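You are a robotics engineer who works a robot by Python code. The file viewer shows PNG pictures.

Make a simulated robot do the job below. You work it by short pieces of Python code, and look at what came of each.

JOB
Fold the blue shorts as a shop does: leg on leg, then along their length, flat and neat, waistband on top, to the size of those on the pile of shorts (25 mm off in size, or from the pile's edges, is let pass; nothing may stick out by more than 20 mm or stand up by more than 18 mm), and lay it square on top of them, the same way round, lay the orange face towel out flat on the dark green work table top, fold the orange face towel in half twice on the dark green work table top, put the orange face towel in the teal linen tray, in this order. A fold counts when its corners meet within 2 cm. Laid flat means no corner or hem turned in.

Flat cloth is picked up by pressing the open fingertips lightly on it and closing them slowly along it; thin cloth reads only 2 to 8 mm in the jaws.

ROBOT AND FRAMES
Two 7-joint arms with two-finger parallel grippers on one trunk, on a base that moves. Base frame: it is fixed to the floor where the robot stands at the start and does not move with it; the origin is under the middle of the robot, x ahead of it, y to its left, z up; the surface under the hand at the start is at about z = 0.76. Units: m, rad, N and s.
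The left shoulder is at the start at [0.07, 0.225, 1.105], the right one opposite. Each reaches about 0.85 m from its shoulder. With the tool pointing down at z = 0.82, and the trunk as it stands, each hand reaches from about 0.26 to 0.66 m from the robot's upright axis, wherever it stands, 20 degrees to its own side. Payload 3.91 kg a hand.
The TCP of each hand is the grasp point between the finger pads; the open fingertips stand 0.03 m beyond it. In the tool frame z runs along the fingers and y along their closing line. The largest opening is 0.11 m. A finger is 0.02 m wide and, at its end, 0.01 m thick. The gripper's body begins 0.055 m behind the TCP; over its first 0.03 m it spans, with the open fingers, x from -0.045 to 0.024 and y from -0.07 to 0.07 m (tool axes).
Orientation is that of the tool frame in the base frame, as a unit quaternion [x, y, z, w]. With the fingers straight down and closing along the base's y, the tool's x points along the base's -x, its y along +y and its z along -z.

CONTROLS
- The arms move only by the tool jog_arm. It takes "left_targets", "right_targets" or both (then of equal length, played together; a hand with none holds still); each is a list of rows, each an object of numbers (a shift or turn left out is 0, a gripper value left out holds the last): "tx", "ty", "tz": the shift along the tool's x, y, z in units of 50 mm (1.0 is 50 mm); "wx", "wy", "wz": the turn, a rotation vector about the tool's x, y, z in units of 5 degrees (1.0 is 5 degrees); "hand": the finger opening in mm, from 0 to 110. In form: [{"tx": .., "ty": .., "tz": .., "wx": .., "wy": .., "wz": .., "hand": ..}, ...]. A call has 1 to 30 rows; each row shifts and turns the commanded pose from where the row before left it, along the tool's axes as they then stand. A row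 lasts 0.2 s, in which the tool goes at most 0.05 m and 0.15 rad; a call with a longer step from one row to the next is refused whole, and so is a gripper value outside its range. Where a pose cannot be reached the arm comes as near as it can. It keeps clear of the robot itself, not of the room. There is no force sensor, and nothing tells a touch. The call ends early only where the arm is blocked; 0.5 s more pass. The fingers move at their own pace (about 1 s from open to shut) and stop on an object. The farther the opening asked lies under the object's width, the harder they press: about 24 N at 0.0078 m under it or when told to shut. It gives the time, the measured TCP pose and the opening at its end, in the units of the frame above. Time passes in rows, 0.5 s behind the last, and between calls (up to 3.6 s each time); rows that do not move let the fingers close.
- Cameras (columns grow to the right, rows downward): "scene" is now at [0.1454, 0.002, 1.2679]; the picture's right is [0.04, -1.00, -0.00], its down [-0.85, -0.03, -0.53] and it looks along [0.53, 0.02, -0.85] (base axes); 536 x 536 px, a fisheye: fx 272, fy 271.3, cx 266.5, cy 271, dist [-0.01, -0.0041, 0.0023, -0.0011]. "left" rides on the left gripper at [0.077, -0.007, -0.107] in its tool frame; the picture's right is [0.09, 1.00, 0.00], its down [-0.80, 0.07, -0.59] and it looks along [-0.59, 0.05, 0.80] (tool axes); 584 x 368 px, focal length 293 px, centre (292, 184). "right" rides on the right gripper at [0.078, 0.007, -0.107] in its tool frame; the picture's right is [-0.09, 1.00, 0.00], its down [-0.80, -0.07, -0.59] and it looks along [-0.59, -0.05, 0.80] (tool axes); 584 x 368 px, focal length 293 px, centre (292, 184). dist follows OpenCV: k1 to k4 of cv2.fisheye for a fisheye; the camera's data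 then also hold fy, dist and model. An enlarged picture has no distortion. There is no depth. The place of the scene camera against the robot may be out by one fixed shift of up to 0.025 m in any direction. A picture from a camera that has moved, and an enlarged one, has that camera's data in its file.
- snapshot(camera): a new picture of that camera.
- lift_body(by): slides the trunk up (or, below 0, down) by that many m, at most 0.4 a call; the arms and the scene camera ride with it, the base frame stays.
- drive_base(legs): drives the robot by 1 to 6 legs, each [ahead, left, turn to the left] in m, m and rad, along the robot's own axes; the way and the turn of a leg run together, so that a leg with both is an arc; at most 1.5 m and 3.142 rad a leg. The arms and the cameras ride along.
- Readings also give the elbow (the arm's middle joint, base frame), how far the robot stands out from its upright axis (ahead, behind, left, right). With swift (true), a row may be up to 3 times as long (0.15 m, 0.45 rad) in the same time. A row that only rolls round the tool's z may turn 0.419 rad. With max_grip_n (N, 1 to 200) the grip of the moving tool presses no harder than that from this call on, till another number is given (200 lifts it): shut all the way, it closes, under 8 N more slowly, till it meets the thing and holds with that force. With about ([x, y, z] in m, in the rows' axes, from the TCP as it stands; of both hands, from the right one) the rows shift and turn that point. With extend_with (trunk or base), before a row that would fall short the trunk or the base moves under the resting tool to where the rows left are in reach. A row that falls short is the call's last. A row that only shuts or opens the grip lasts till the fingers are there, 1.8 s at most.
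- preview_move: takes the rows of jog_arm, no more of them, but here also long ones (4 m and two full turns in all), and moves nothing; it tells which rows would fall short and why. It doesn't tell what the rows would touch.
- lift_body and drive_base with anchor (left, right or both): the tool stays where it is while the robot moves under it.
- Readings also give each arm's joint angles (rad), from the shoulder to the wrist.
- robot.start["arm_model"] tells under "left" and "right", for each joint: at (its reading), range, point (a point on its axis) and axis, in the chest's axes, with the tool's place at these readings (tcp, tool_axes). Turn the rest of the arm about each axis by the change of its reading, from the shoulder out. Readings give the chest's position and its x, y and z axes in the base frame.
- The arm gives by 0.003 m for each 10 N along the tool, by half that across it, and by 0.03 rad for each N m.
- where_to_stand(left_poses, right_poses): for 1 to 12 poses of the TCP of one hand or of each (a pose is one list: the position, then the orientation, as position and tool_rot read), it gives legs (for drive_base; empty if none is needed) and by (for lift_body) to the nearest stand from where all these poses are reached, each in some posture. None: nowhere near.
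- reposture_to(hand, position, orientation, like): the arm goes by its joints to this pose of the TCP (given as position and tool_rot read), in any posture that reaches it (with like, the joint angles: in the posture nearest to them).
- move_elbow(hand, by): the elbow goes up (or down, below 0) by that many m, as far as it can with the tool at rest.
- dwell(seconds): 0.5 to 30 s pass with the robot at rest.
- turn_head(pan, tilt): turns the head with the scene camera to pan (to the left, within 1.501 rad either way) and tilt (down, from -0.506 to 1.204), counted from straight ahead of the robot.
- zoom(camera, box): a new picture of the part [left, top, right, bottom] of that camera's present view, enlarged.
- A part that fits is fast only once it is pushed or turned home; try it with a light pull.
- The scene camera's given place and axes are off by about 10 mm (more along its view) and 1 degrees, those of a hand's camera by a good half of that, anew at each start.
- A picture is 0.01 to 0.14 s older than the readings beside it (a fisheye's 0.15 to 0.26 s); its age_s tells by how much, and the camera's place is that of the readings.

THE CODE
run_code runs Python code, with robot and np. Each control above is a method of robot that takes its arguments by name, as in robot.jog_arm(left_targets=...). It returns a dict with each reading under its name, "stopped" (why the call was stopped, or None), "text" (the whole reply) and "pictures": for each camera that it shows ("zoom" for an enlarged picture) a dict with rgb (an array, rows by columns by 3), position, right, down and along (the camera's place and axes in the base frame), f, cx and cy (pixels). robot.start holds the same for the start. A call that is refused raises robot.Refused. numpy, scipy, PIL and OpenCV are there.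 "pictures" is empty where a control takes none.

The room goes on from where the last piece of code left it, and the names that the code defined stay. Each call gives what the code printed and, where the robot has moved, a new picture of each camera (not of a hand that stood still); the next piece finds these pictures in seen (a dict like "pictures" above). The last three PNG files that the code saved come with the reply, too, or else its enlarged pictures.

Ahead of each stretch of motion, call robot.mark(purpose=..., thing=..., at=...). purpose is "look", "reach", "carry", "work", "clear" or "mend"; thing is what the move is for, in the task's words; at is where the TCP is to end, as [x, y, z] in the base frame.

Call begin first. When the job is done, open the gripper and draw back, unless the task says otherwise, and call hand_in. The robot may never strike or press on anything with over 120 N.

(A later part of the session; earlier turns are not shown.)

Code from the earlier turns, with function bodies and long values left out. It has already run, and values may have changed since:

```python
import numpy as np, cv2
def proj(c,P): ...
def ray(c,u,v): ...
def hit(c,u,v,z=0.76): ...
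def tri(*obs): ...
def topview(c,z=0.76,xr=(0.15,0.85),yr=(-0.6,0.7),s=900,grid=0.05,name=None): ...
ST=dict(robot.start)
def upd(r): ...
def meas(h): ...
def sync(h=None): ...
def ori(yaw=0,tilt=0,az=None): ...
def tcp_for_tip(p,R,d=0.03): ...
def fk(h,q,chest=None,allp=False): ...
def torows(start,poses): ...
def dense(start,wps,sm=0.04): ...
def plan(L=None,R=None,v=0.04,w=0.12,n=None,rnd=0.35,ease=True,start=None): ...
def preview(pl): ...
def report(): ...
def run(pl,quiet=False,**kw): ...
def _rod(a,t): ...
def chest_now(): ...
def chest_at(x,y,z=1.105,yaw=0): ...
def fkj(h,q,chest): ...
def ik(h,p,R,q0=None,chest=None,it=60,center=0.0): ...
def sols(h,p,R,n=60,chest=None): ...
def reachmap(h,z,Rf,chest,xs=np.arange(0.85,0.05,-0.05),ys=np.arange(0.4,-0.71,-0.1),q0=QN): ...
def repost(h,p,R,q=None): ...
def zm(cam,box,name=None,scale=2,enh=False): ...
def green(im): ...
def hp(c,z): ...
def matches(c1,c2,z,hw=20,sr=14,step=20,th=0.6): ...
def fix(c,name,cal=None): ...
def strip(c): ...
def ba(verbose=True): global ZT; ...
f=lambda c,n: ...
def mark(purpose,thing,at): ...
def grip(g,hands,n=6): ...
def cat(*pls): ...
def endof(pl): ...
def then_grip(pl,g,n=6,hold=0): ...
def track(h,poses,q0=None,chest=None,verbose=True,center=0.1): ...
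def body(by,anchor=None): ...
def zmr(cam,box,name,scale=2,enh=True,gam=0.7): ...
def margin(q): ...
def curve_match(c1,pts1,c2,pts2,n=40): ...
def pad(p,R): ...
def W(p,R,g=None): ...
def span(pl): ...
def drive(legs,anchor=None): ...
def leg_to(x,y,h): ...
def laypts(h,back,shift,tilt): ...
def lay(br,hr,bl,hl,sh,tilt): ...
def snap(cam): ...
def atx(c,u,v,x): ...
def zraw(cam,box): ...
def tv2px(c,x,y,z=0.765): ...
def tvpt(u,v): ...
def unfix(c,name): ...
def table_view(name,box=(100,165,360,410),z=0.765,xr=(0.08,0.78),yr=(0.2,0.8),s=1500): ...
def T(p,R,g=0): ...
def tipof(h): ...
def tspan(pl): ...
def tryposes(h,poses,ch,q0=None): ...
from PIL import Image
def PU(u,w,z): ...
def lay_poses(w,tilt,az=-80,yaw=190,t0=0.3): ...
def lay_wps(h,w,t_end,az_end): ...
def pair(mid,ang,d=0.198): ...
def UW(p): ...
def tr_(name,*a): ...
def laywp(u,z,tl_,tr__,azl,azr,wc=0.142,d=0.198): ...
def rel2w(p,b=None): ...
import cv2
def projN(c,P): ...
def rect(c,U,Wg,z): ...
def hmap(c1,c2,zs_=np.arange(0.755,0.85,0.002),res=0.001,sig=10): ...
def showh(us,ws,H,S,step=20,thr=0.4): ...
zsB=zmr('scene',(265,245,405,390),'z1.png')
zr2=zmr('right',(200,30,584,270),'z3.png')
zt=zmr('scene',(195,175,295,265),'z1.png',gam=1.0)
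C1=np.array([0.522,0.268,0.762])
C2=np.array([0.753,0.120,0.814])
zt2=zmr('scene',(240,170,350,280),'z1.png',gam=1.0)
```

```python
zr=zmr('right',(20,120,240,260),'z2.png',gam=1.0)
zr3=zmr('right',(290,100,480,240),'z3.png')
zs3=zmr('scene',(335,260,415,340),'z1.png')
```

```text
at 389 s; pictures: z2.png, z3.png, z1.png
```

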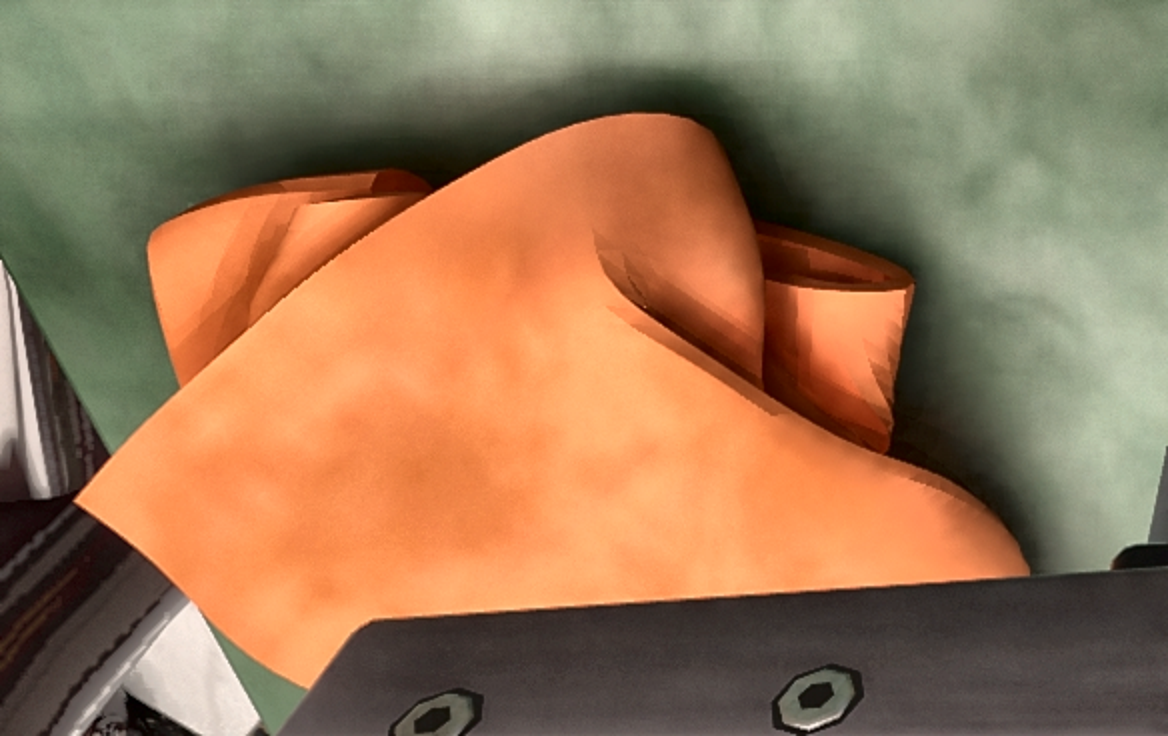

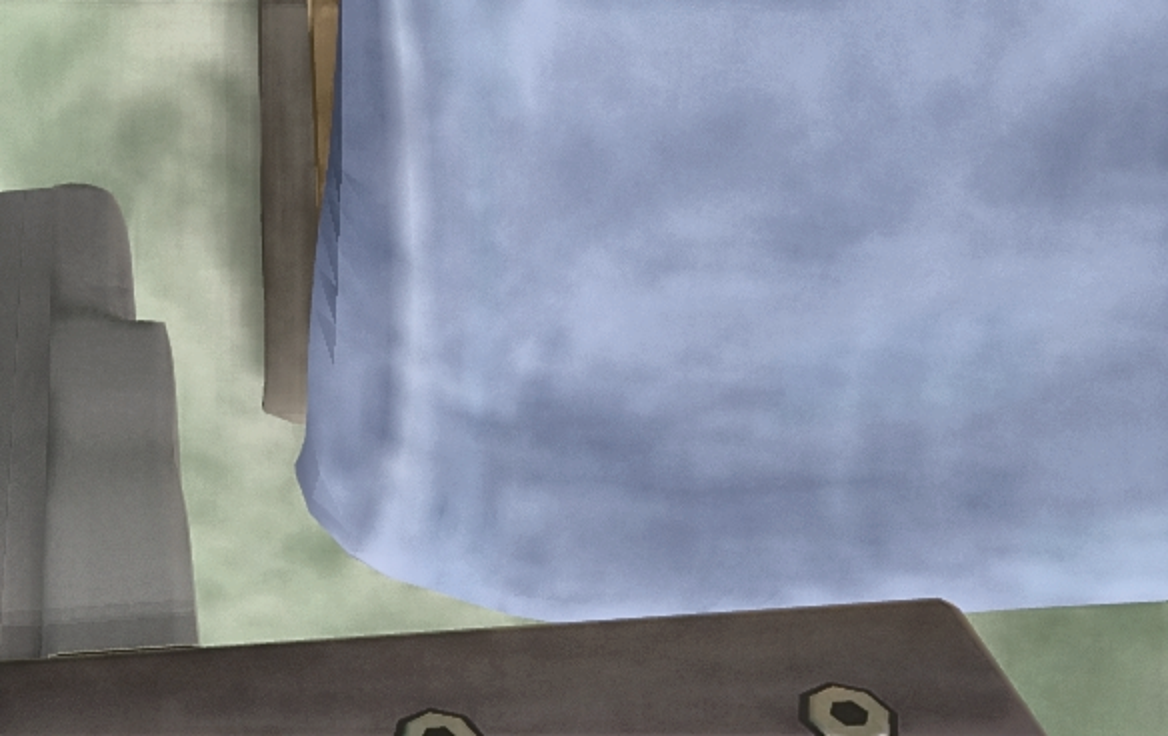

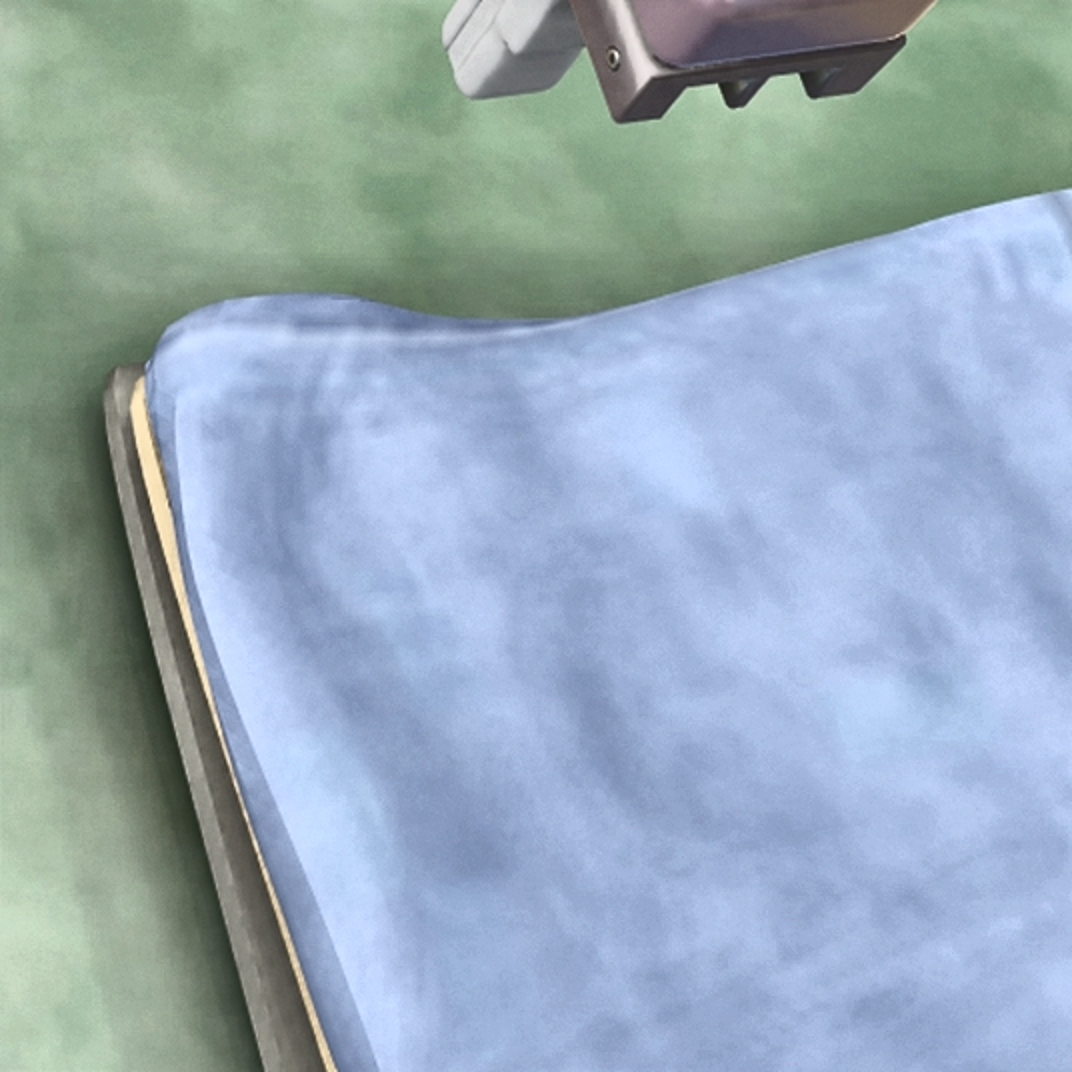

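```python
HD=hmap(zs3,zr3,sig=6)
us,ws,H,S=HD
print('w\\u  '+' '.join('%4d'%round(u*1000) for u in us[30:150:10]))
for i in range(30,150,10): print('%4d '%round(ws[i]*1000)+' '.join(('%4d'%round(H[i,j]*1000) if S[i,j]>0.35 else '   .') for j in range(30,150,10)))
C2=tr_('C2',(zt2,734,345),(zr,75,500),(zt,730,231))
tr_('C1',(zt2,262,1005),(zt,160,922))
tr_('fold3',(zt2,865,789),(zr,913,280))
tr_('edge R cross',(zt2,820,420),(zr,178,388))
def hmapxy(c1,c2,xr,yr,zs_=np.arange(0.755,0.85,0.002),res=0.001,sig=6):
    xs=np.arange(*xr,res); ys=np.arange(*yr,res); Y,X=np.meshgrid(ys,xs)
    G=lambda a,s:cv2.GaussianBlur(a,(0,0),s); sc=[]
    def rc(c,z):
        P=np.stack([X,Y,np.full_like(X,z)],-1); u,v=projN(c,P)
        return cv2.remap(c['rgb'].astype(np.float32).mean(2),u.astype(np.float32),v.astype(np.float32),cv2.INTER_LINEAR,borderValue=0)
    for z in zs_:
        a=rc(c1,z); b=rc(c2,z)
        a=G(a,1.2)-G(a,6); b=G(b,1.2)-G(b,6)
        a=a/np.sqrt(G(a*a,4)+0.5); b=b/np.sqrt(G(b*b,4)+0.5)
        sc.append(G(a*b,sig)/np.sqrt(G(a*a,sig)*G(b*b,sig)+1e-6))
    sc=np.array(sc); return xs,ys,zs_[sc.argmax(0)],sc.max(0)
def showxy(xs,ys,H,S,step=15,thr=0.4):
    J=list(range(len(ys)-8,7,-step))
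    print('x\\y  '+' '.join('%4d'%round(ys[j]*1000) for j in J))
    for i in range(len(xs)-8,7,-step): print('%4d '%round(xs[i]*1000)+' '.join(('%4d'%round(H[i,j]*1000) if S[i,j]>thr else '   .') for j in J))
showxy(*hmapxy(zt2,zr,(0.6,0.8),(0.02,0.22)))
showxy(*hmapxy(zt2,zt,(0.5,0.8),(0.02,0.30)))
```

```text
w\u   -10    0   10   20   30   40   50   60   70   80   90  100
 -10  803  833  831  825  813  813  807  805  849  815  835  835
   0  847  835  827  823  817  813  809  803  815    .  799  839
  10    .  819  821  821  819  817  813  811  809    .  841  841
  20  823  821  821  821  819  817  815  813  811  789  779  841
  30  821  819  819  817  817  817  817  767  819  783  783    .
  40  837  819  805  815  815  815  817  769  821  787  785    .
  50  835  817  807  815  815  817  817  817  819  769  839    .
  60  835  815  813  815  755  815  817  817  819  839  839    .
  70  833  813  813  813  813  815  815  773  771  839  841    .
  80  833  833  813  813  813  813  815  773  771  787  829  827
  90  811  813  815  769  769  813  813  773  781  813  829  831
 100  811  815  815  767  813  813  813  775  783  783  773    .
C2 [0.75  0.121 0.815] uwz [-0.01  -0.287  0.815] [0.0006 0.001  0.0005]
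C1 [0.518 0.266 0.764] uwz [-0.194 -0.084  0.764] [0.0002 0.0002]
fold3 [0.606 0.08  0.766] uwz [ 0.005 -0.138  0.766] [0. 0.]
edge R cross [0.722 0.094 0.811] uwz [ 0.012 -0.254  0.811] [0.0001 0.0001]
x\y   212  197  182  167  152  137  122  107   92   77   62   47   32
 793  793  771  771  781    .  791  793    .  755    .    .    .  755
 778  773  803    .  779  783  797  809    .  755    .    .  773    .
 763  765  811  813  803  755  759  759    .    .    .    .  769    .
 748    .    .  821  823    .  755  813    .  767  781  773    .    .
 733  763    .    .  845    .  755  815  813  811  781  781    .  791
 718  769    .  775  789  781  819  817  813  811  817  785  787  777
 703  777  781  755  771    .  847  845  811  809  805  789  789  829
 688  777    .  803  813  805  807  813  811  805  805  789  787  785
 673  775  775    .  803  795  797  811  809  847  837  783  783  795
 658    .  775  787  819  799  801  811  809  809  795  841  827  841
 643    .    .  765  767  825  765  789  811  811  803  759  763  839
 628  761  755  763  763  759  821  773  809  799  801  777  759  815
 613  761  761  769  757  757  765  789  789  837  841  841  849  785
x\y   292  277  262  247  232  217  202  187  172  157  142  127  112   97   82   67   52   37
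 793  757  759  759  765  761  763  763  769  771  801  795  757  835  777  765  759  759  757
 778  755  759  759  763  761  759  763  769  781  809  805    .  755  823  765  763  763  761
 763  759  761  761  761  761  765  765  821  821  821  819    .    .  795  773  771  763  761
 748  763  763  765  763  765  769  773  785  789  833  835    .  807  805  779  777  767  761
 733  765  767  773  771  767  771  779  847  847  847  817  817  813  809  783  785  773  767
 718  769  773  779  779  773  775  785  791    .  821  821  819  815  811  793  789  783  761
 703  759  763  775  783  785  785  793  799  809  817  819  819  811  809  801  791  789  769
 688  769  771  765  771  781  793  801  807  811  811  817  813  809  809  803  791  785  767
 673  761  787  771  773  781  813  811  809  807  809  813  815  817  811  803  781  783  773
 658  761  777  779  779  785  829  831  809  809  805  805  809  807  807  805  795  787  811
 643  761  825  783  789  793  845  803  809  811  803  805  807  809  811  807  803  761  763
 628  761  773  777  797  799  803  809  813  813  803  807  809  811  797  801  773  761  759
 613  757  767  769  813  797  799  807  809  803  793  761  791  789  791  773  773  765  763
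 598  763  767  767    .  797  797  799  799  795  787  773  773  783  777  771  755  755  841
 583  759  767  769  789  793  787  783  785  785  775  771  771  755  793  759  759  757  759
 568  759  765  767  789  793  791  783  777  783  785  783  761  763  761  757  759  763  759
 553  761  765  767  791  793  773  773  763  763  761  755  763  761  759  759  759  761  757
 538  763  765  767  791  763  771  761  761  761  765  763  763  761  763  759  759  761  757
 523  759  767  769  777  763  763  761  763  761  763  765  765  763  755  761  761  763  773
 508  761  761  765  773  761  767  763  763  763  767  767  769  843  771  769  773    .  849
at 389 s; pictures: none, as the robot has not moved
```

```python
RR=ori(176,30,-4); RL=ori(318,0,0)
pl=plan(L=[T([0.44,0.38,0.90],ori(240,0,0),40),T([0.527,0.258,0.835],RL,36)],
        R=[T([0.61,0.06,0.90],ori(140,20,-10),40),T([0.716,0.124,0.853],RR,66)],v=0.04,w=0.145)
r=preview(pl)
if 'every row' in r['text']:
    mark('reach','orange face towel',[0.727,0.124,0.826])
    run(pl)
    zr=zmr('right',(170,20,410,200),'z2.png',gam=1.0)
    zl=zmr('left',(180,10,420,190),'z3.png',gam=1.0)
else: print(r['text'])
```

```text
20 rows: every row is in reach
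left [0.5278 0.2591 0.8665] err [0.8 1.1 1.5] rot err 0.2 open 0.0368 q [ 1.58  0.07 -1.92  1.11 -1.26  0.15  1.9 ]
right [0.7013 0.1273 0.8793] err [0.3 2.3 0.3] rot err 0.2 open 0.0659 q [ 1.63  0.18 -2.16  0.96 -0.8  -0.06 -0.61]
t 395.2 base [-0.022, 0.2459, 0.003] chest [-0.0137, 0.2456, 1.2177]
at 395 s; pictures: scene, right, left, z2.png, z3.png
```

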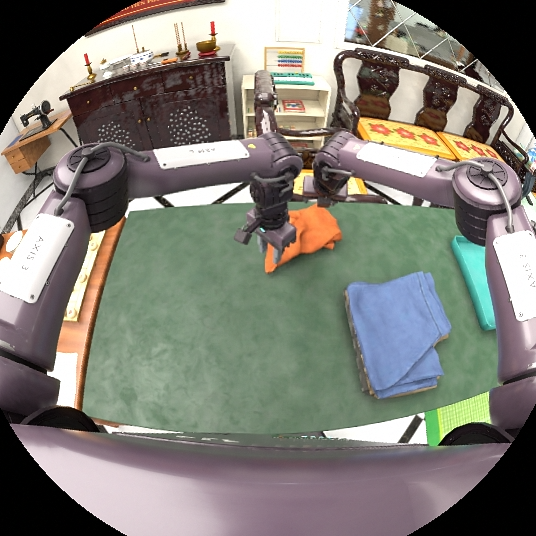

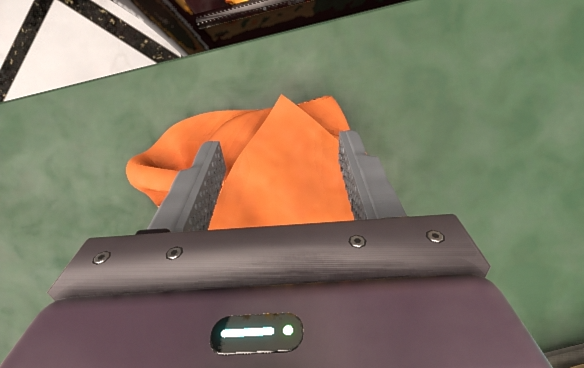

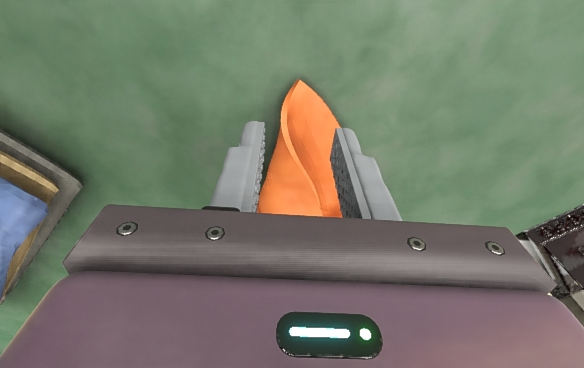

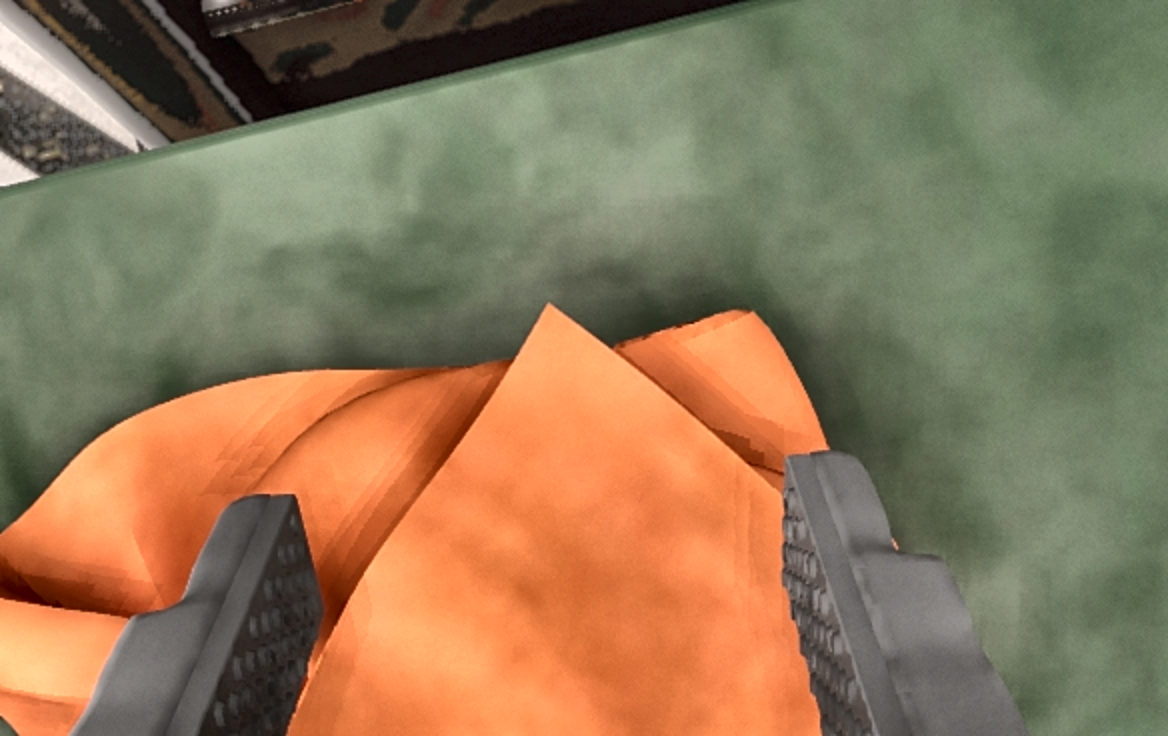

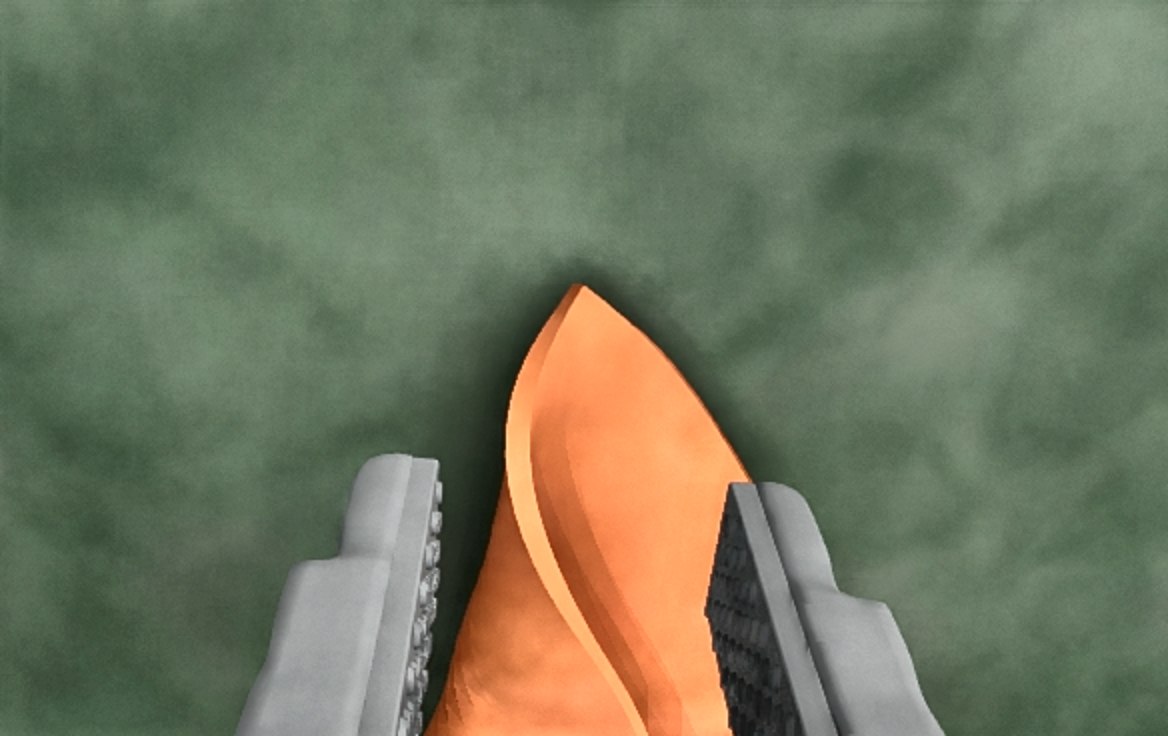

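```python
def edge3d(c1,pts1,c2,pts2):
    pts2=np.array(pts2,float); d=np.concatenate([np.linspace(pts2[i],pts2[i+1],30) for i in range(len(pts2)-1)])
    out=[]
    for (u,v) in pts1:
        best=min(((tri((c1,u,v),(c2,a,b))) for a,b in d),key=lambda t:t[1].sum())
        out.append(best[0]); print((u,v),best[0].round(4),best[1].round(4))
    return np.array(out)
E=edge3d(zl,[(545,325),(515,385),(505,450),(520,520),(560,600),(600,662)],zt2,[(264,1008),(300,990),(335,962),(358,925),(372,870),(385,800),(405,740),(430,680)])
print('lower edge',[hit(zl,u,v,0.763).round(3) for u,v in [(585,286),(660,350),(745,475)]])
print('roll',[hit(zl,u,v,0.772).round(3) for u,v in [(500,500),(470,600),(430,725)]])
tr_('C2',(zt2,734,345),(zr,549,303))
print([hit(zr,u,v,0.814).round(3) for u,v in [(510,365),(440,465),(360,580),(620,350),(700,410),(780,490)]])
z5=zmr('left',(0,110,110,290),'z3.png')
```

```text
(545, 325) [0.5201 0.2608 0.7642] [0.0001 0.0001]
(515, 385) [0.5237 0.2512 0.7707] [0. 0.]
(505, 450) [0.5308 0.2434 0.7748] [0.0001 0.0001]
(520, 520) [0.5422 0.2379 0.7783] [0. 0.]
(560, 600) [0.5588 0.2346 0.7814] [0.0001 0.0001]
(600, 662) [0.5745 0.2326 0.7821] [0.0001 0.0001]
lower edge [array([0.519, 0.27 , 0.763]), array([0.537, 0.274, 0.763]), array([0.567, 0.274, 0.763])]
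roll [array([0.539, 0.235, 0.772]), array([0.553, 0.217, 0.772]), array([0.571, 0.191, 0.772])]
C2 [0.754 0.121 0.812] uwz [-0.009 -0.29   0.812] [0.0005 0.0005]
[array([0.745, 0.129, 0.814]), array([0.73 , 0.144, 0.814]), array([0.712, 0.161, 0.814]), array([0.745, 0.11 , 0.814]), array([0.733, 0.098, 0.814]), array([0.717, 0.086, 0.814])]
at 395 s; pictures: z3.png
```

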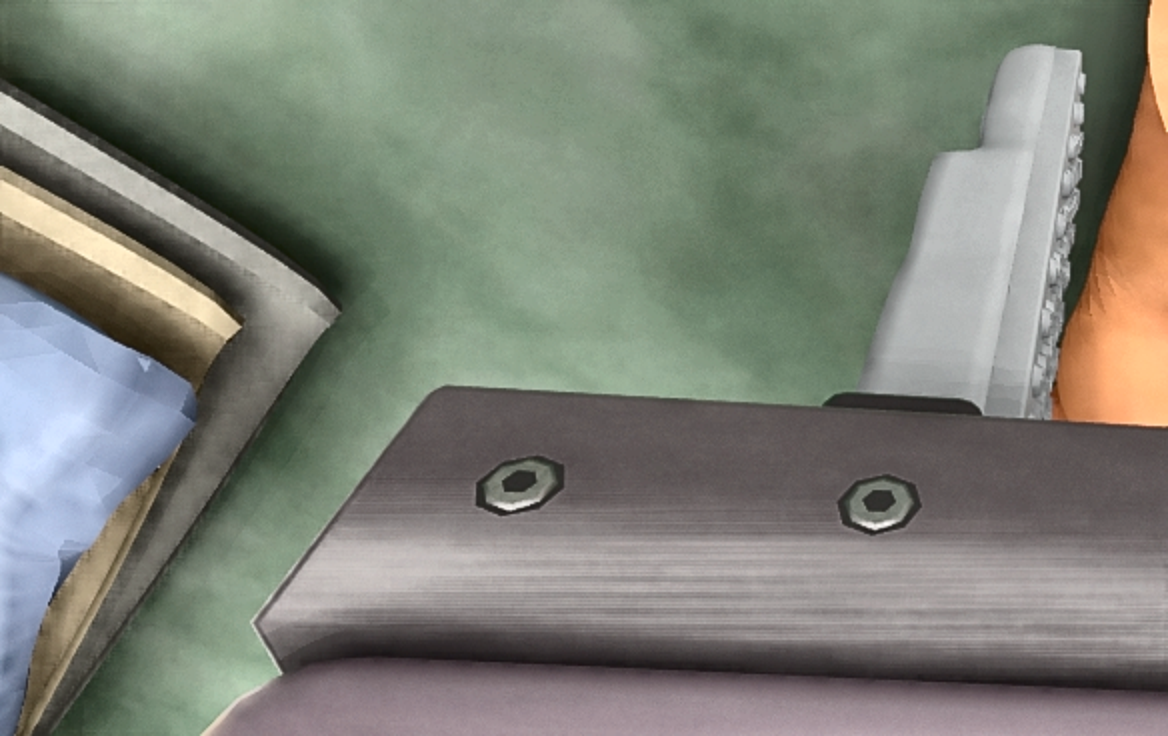

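```python
RL=ori(322,0,0); RR=ori(179,30,-1)
pl=plan(L=[T([0.5325,0.2405,0.795],RL,24),T([0.5325,0.2405,0.7628],RL,24)],
        R=[T([0.730,0.119,0.826],RR,64),T([0.746,0.119,0.798],RR,64)],v=[0.02,0.011])
pl=then_grip(pl,0,n=8,hold=2)
r=preview(pl)
if 'every row' in r['text']:
    mark('reach','orange face towel',[0.731,0.119,0.824])
    run(pl,max_grip_n=25)
    zr=zmr('right',(170,40,410,220),'z2.png',gam=1.0)
    zl=zmr('left',(180,40,420,220),'z3.png',gam=1.0)
else: print(r['text'])
```

```text
17 rows: every row is in reach
left [0.5319 0.2408 0.7941] err [-0.6  0.3  1.3] rot err 0.2 open 0.0027 q [ 1.42 -0.07 -1.97  0.85 -1.18  0.13  1.88]
right [0.7314 0.1212 0.8255] err [0.4 1.9 1.5] rot err 0.1 open 0.007 q [ 1.43  0.02 -2.19  0.53 -0.69  0.08 -0.78]
t 406.4 base [-0.022, 0.2459, 0.003] chest [-0.014, 0.2455, 1.218]
at 406 s; pictures: scene, right, left, z2.png, z3.png
```

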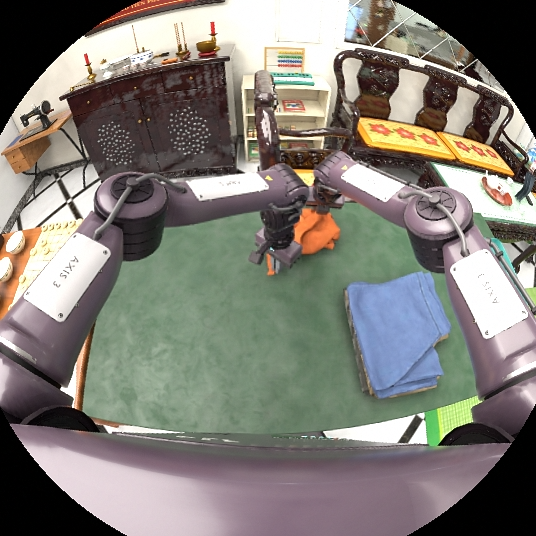

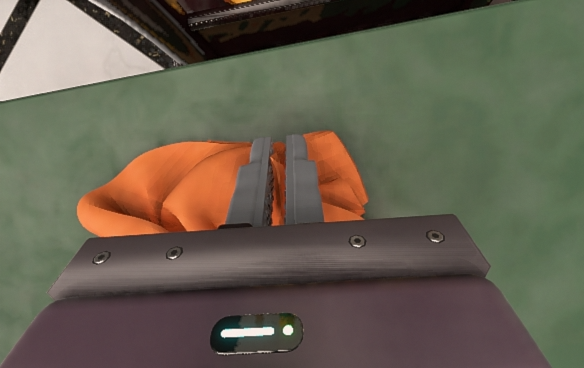

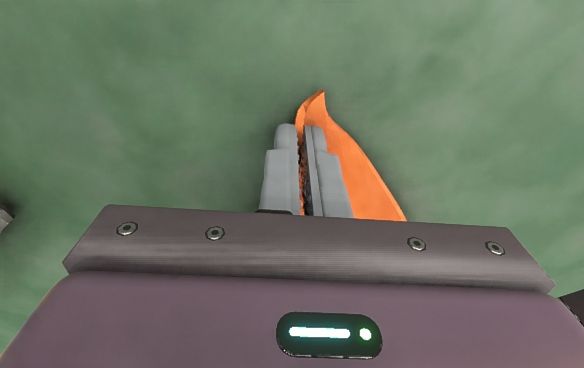

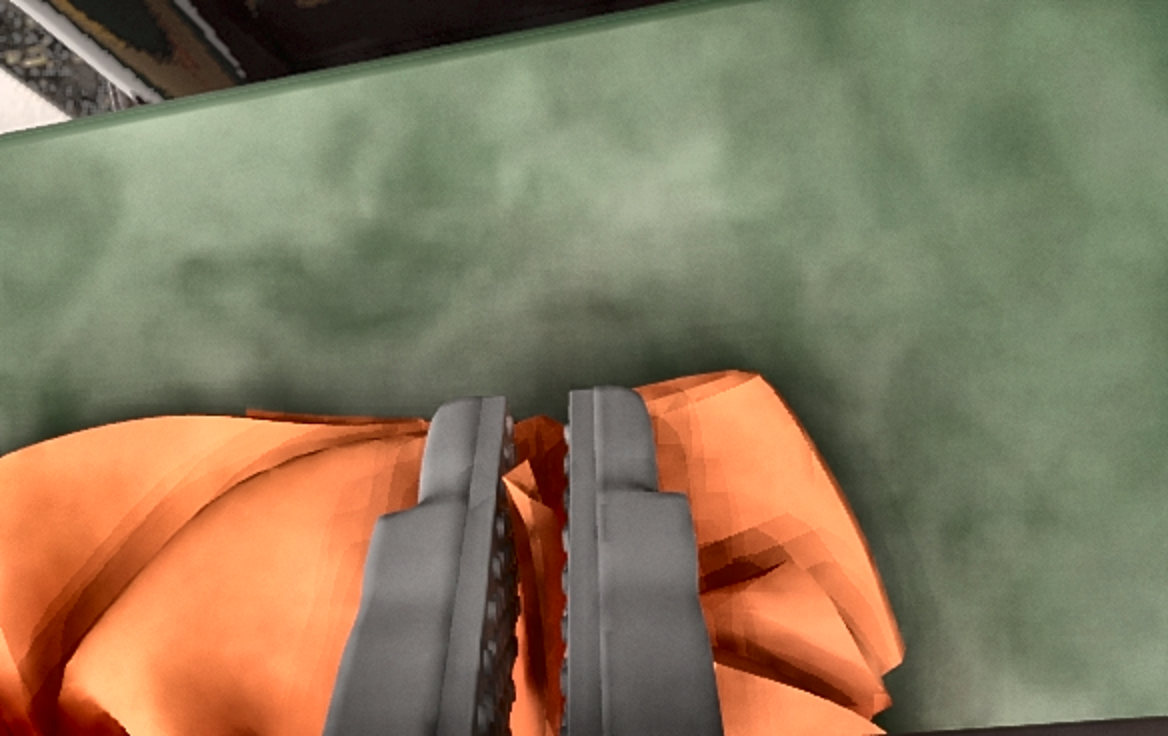

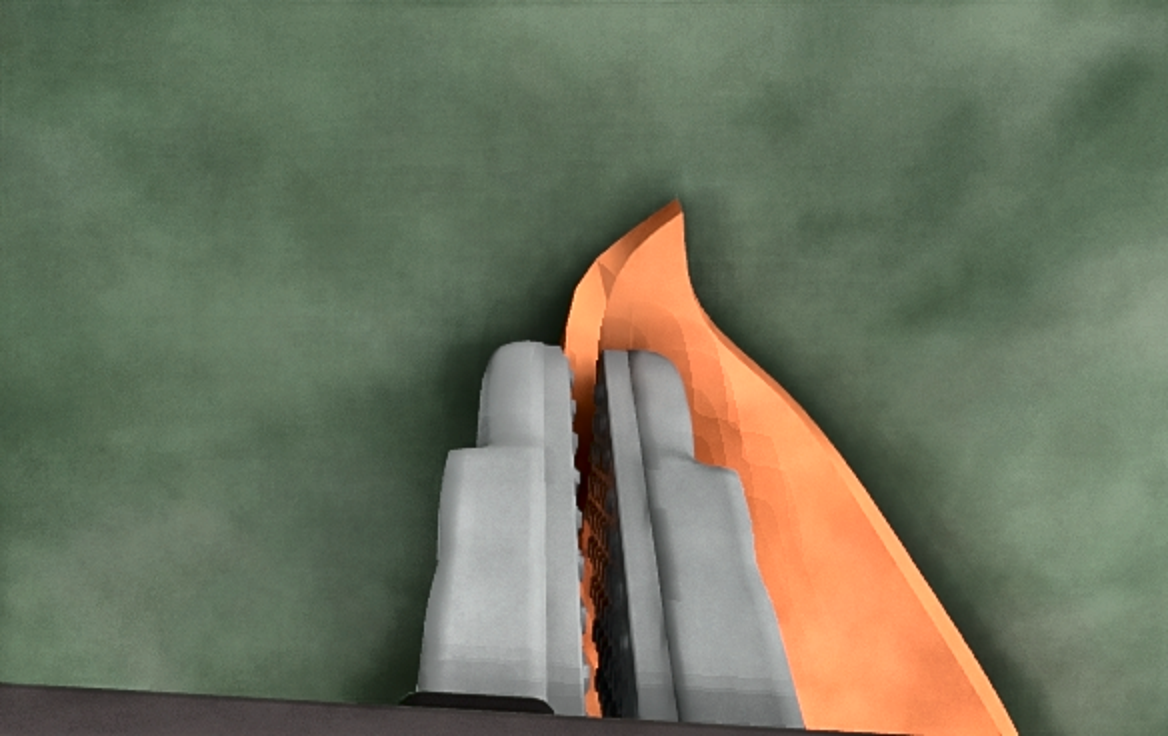

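```python
pl=plan(L=[T([0.528,0.25,0.81],ori(320,0,0)),T([0.505,0.305,0.90],ori(312,0,0))],
        R=[T([0.725,0.122,0.85],ori(177,29,-1)),T([0.665,0.135,0.92],ori(170,22,-1))],v=0.022)
r=preview(pl)
if 'every row' in r['text']:
    mark('work','orange face towel',[0.655,0.135,0.948])
    run(pl)
    zs=zmr('scene',(215,150,365,300),'z1.png',gam=1.0)
else: print(r['text'])
```

```text
9 rows: every row is in reach
left [0.5049 0.3048 0.9326] err [-0.1 -0.2  2.6] rot err 0.3 open 0.0026 q [ 1.8   0.26 -1.98  1.45 -1.25  0.26  1.91]
right [0.6538 0.1362 0.9464] err [ 0.   1.  -1.4] rot err 0.2 open 0.0068 q [ 1.75  0.29 -1.98  1.15 -1.06 -0.01 -0.49]
t 409.4 base [-0.022, 0.2459, 0.003] chest [-0.0138, 0.2457, 1.2176]
at 410 s; pictures: scene, right, left, z1.png
```

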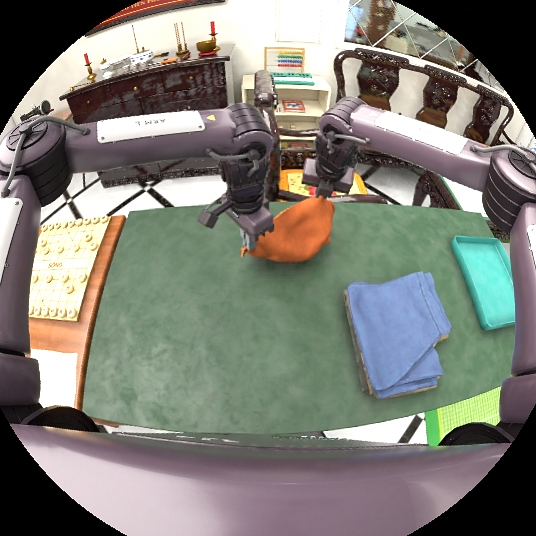

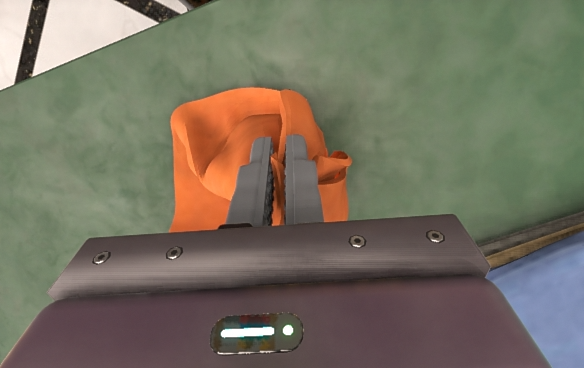

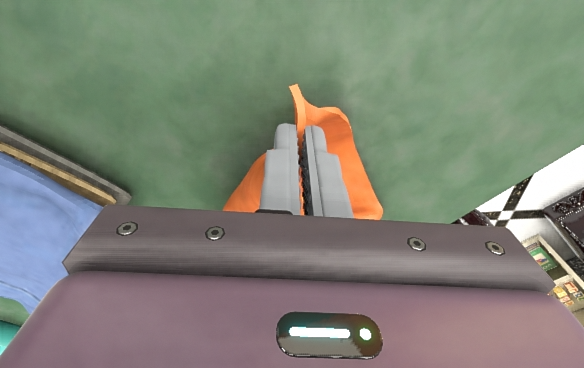

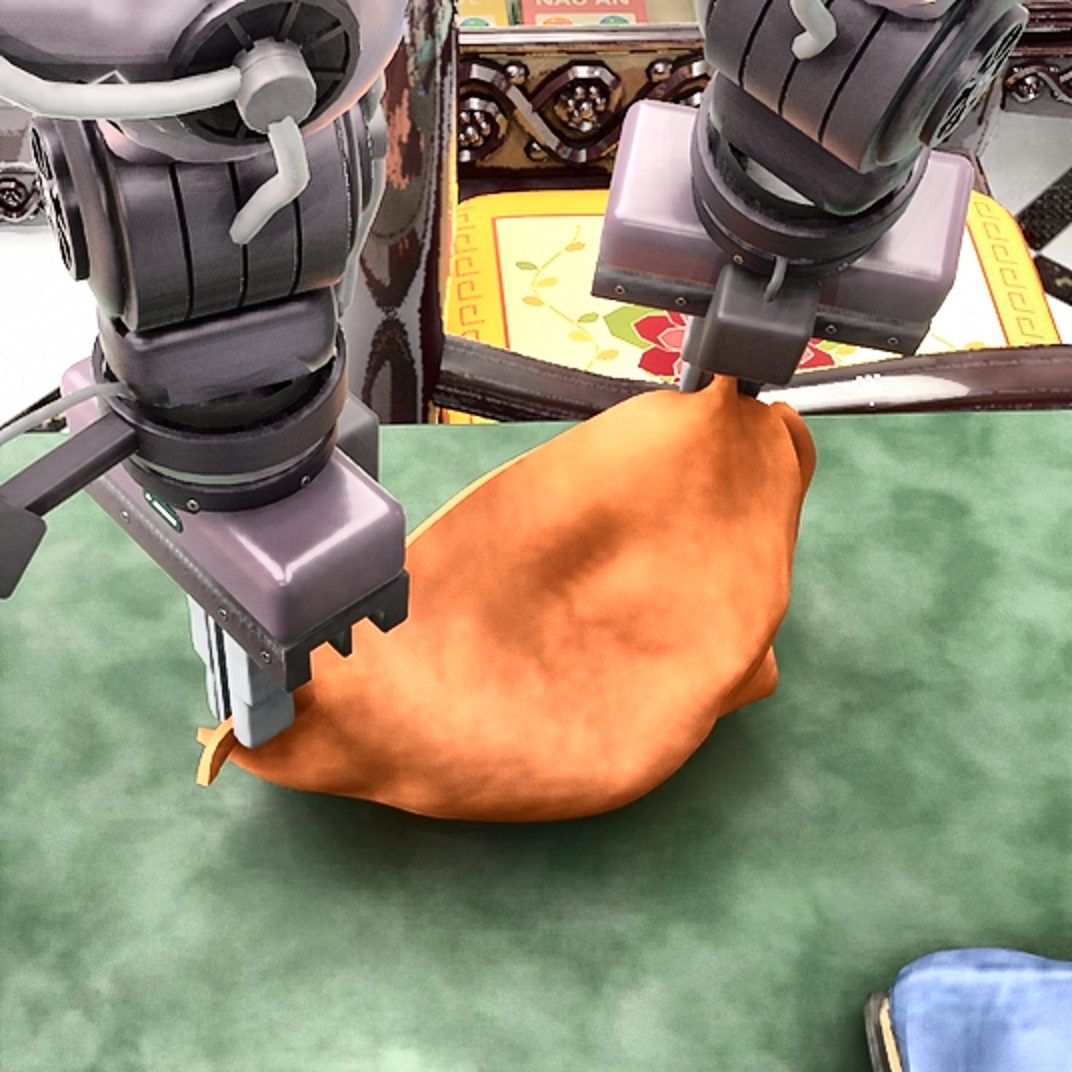

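```python
zs=zmr('scene',(300,180,350,230),'z1.png',gam=1.0)
zr=zmr('right',(160,70,370,230),'z2.png',gam=1.0)
```

```text
at 410 s; pictures: z1.png, z2.png
```

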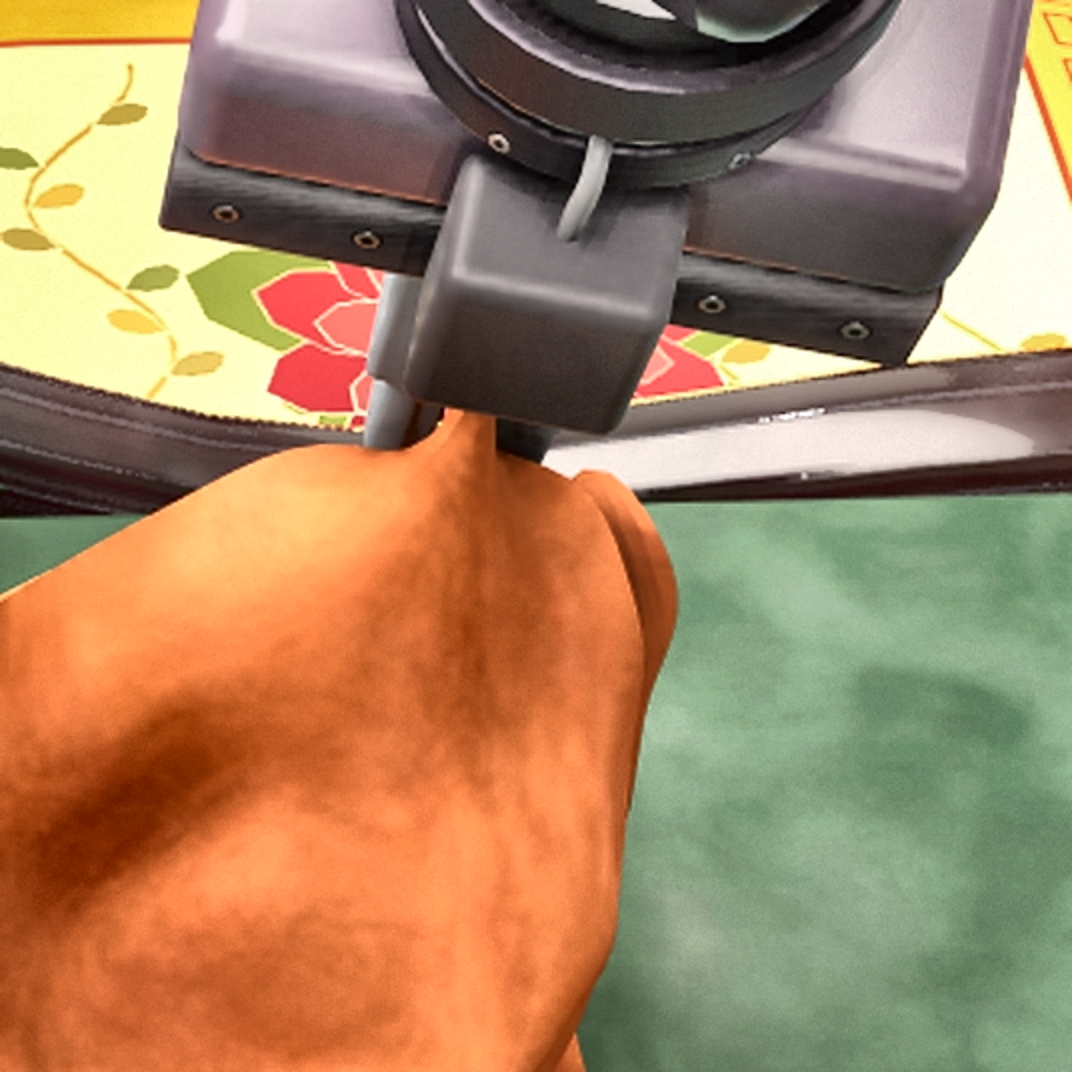

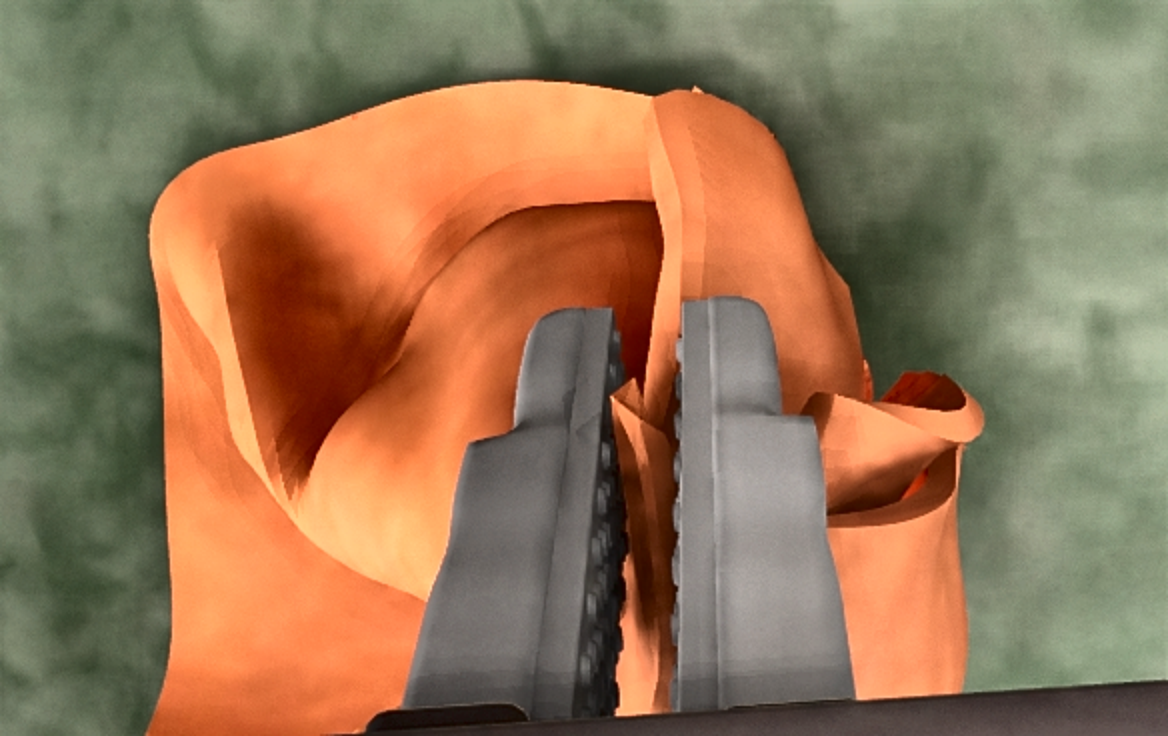

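```python
mark('mend','orange face towel',[0.46,0.37,1.17])
pl=plan(L=[T([0.485,0.335,1.0],ori(298,8,0))],R=[T([0.61,0.135,1.0],ori(165,20,0))],v=0.03)
pl=then_grip(pl,0,n=1,hold=0) if False else pl
r=preview(pl)
if 'every row' in r['text']:
    run(pl,quiet=True)
    pl=plan(L=[T([0.48,0.345,1.03],ori(292,12,0),0),T([0.475,0.355,1.08],ori(283,20,0),0),T([0.47,0.37,1.15],ori(272,30,0),0)],
            R=[T([0.605,0.125,1.01],ori(165,22,10),40),T([0.57,0.09,1.02],ori(180,30,40),44),T([0.47,0.13,0.97],ori(225,50,75),44)],v=0.03,w=0.12)
    r=preview(pl)
    if 'every row' in r['text']:
        run(pl)
        zs=zmr('scene',(130,110,330,310),'z1.png',gam=1.0)
    else: print(r['text'])
else: print(r['text'])
```

```text
5 rows: every row is in reach
12 rows: every row is in reach
left [0.4552 0.3721 1.1756] err [ 0.2  2.1 -0.4] rot err 0.4 open 0.0026 q [ 2.58  0.62 -2.03  2.1  -1.24  0.26  1.46]
right [0.4615 0.108  0.9901] err [-2.6  0.2  0.8] rot err 0.2 open 0.044 q [ 1.72  1.21 -1.92  2.   -0.56  0.37 -1.44]
t 414.5 base [-0.022, 0.2459, 0.003] chest [-0.0166, 0.2452, 1.2184]
at 415 s; pictures: scene, right, left, z1.png
```

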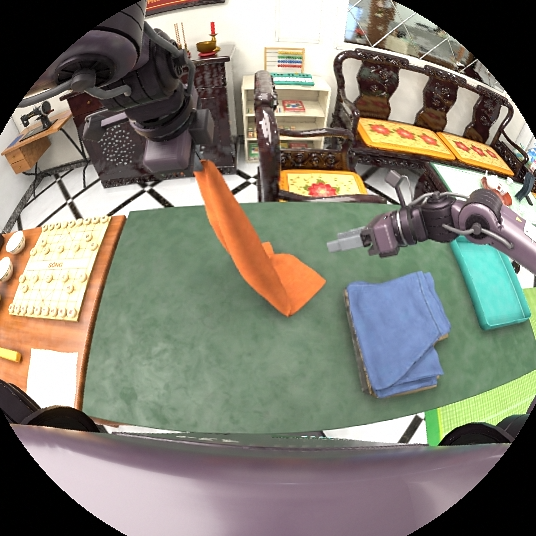

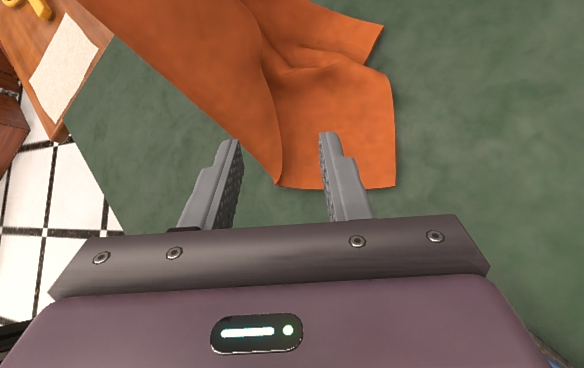

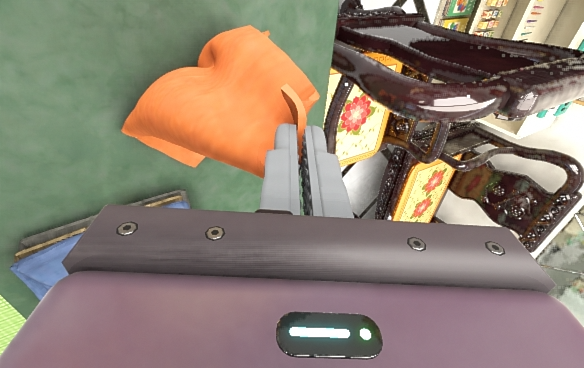

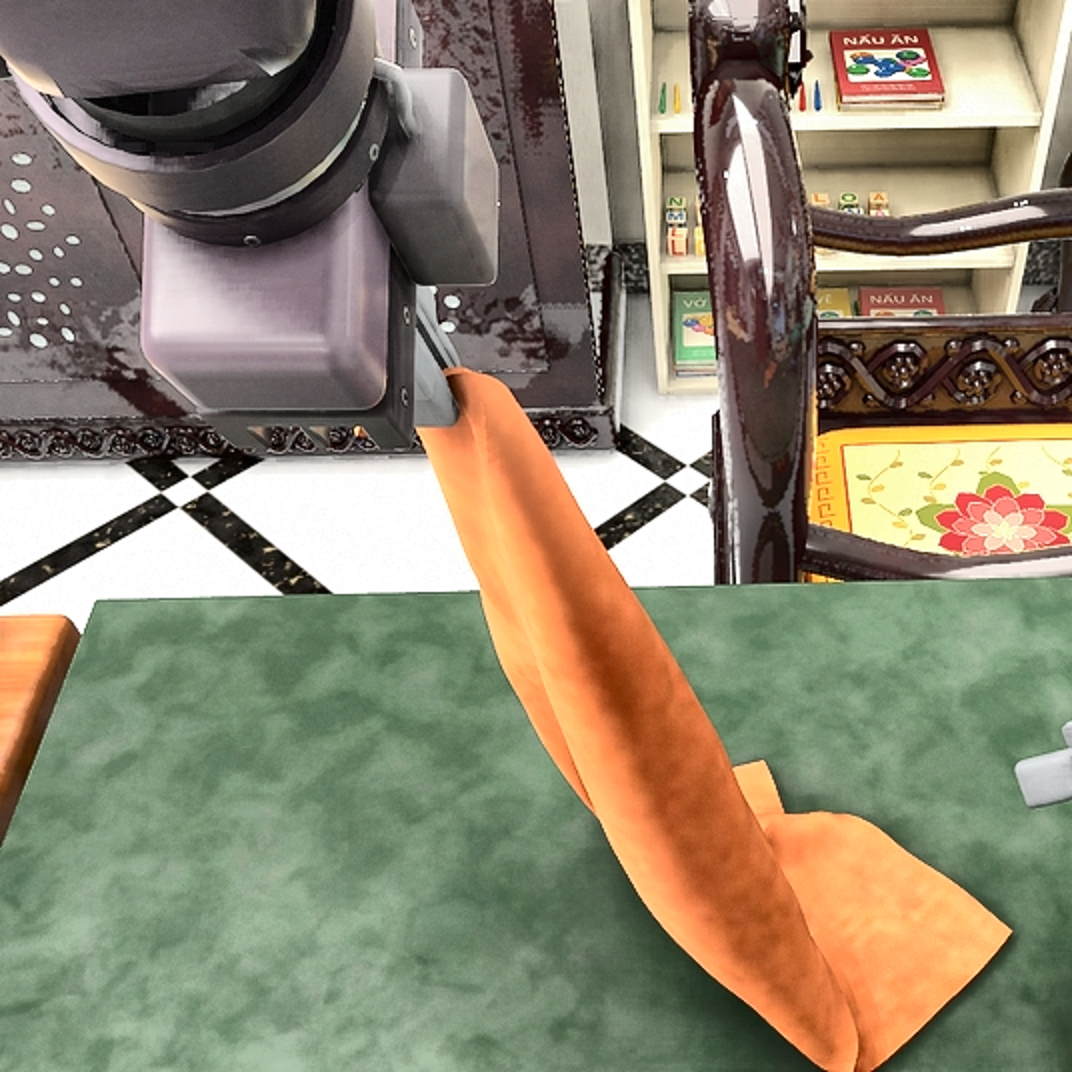

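```python
zl=zmr('left',(100,10,360,200),'z3.png',gam=1.0)
cr=snap('right'); Image.fromarray(cr['rgb']).resize((1168,736)).save('z2.png')
zs=zmr('scene',(185,150,345,330),'z1.png',gam=1.0)
```

```text
at 416 s; pictures: z3.png, z2.png, z1.png
```

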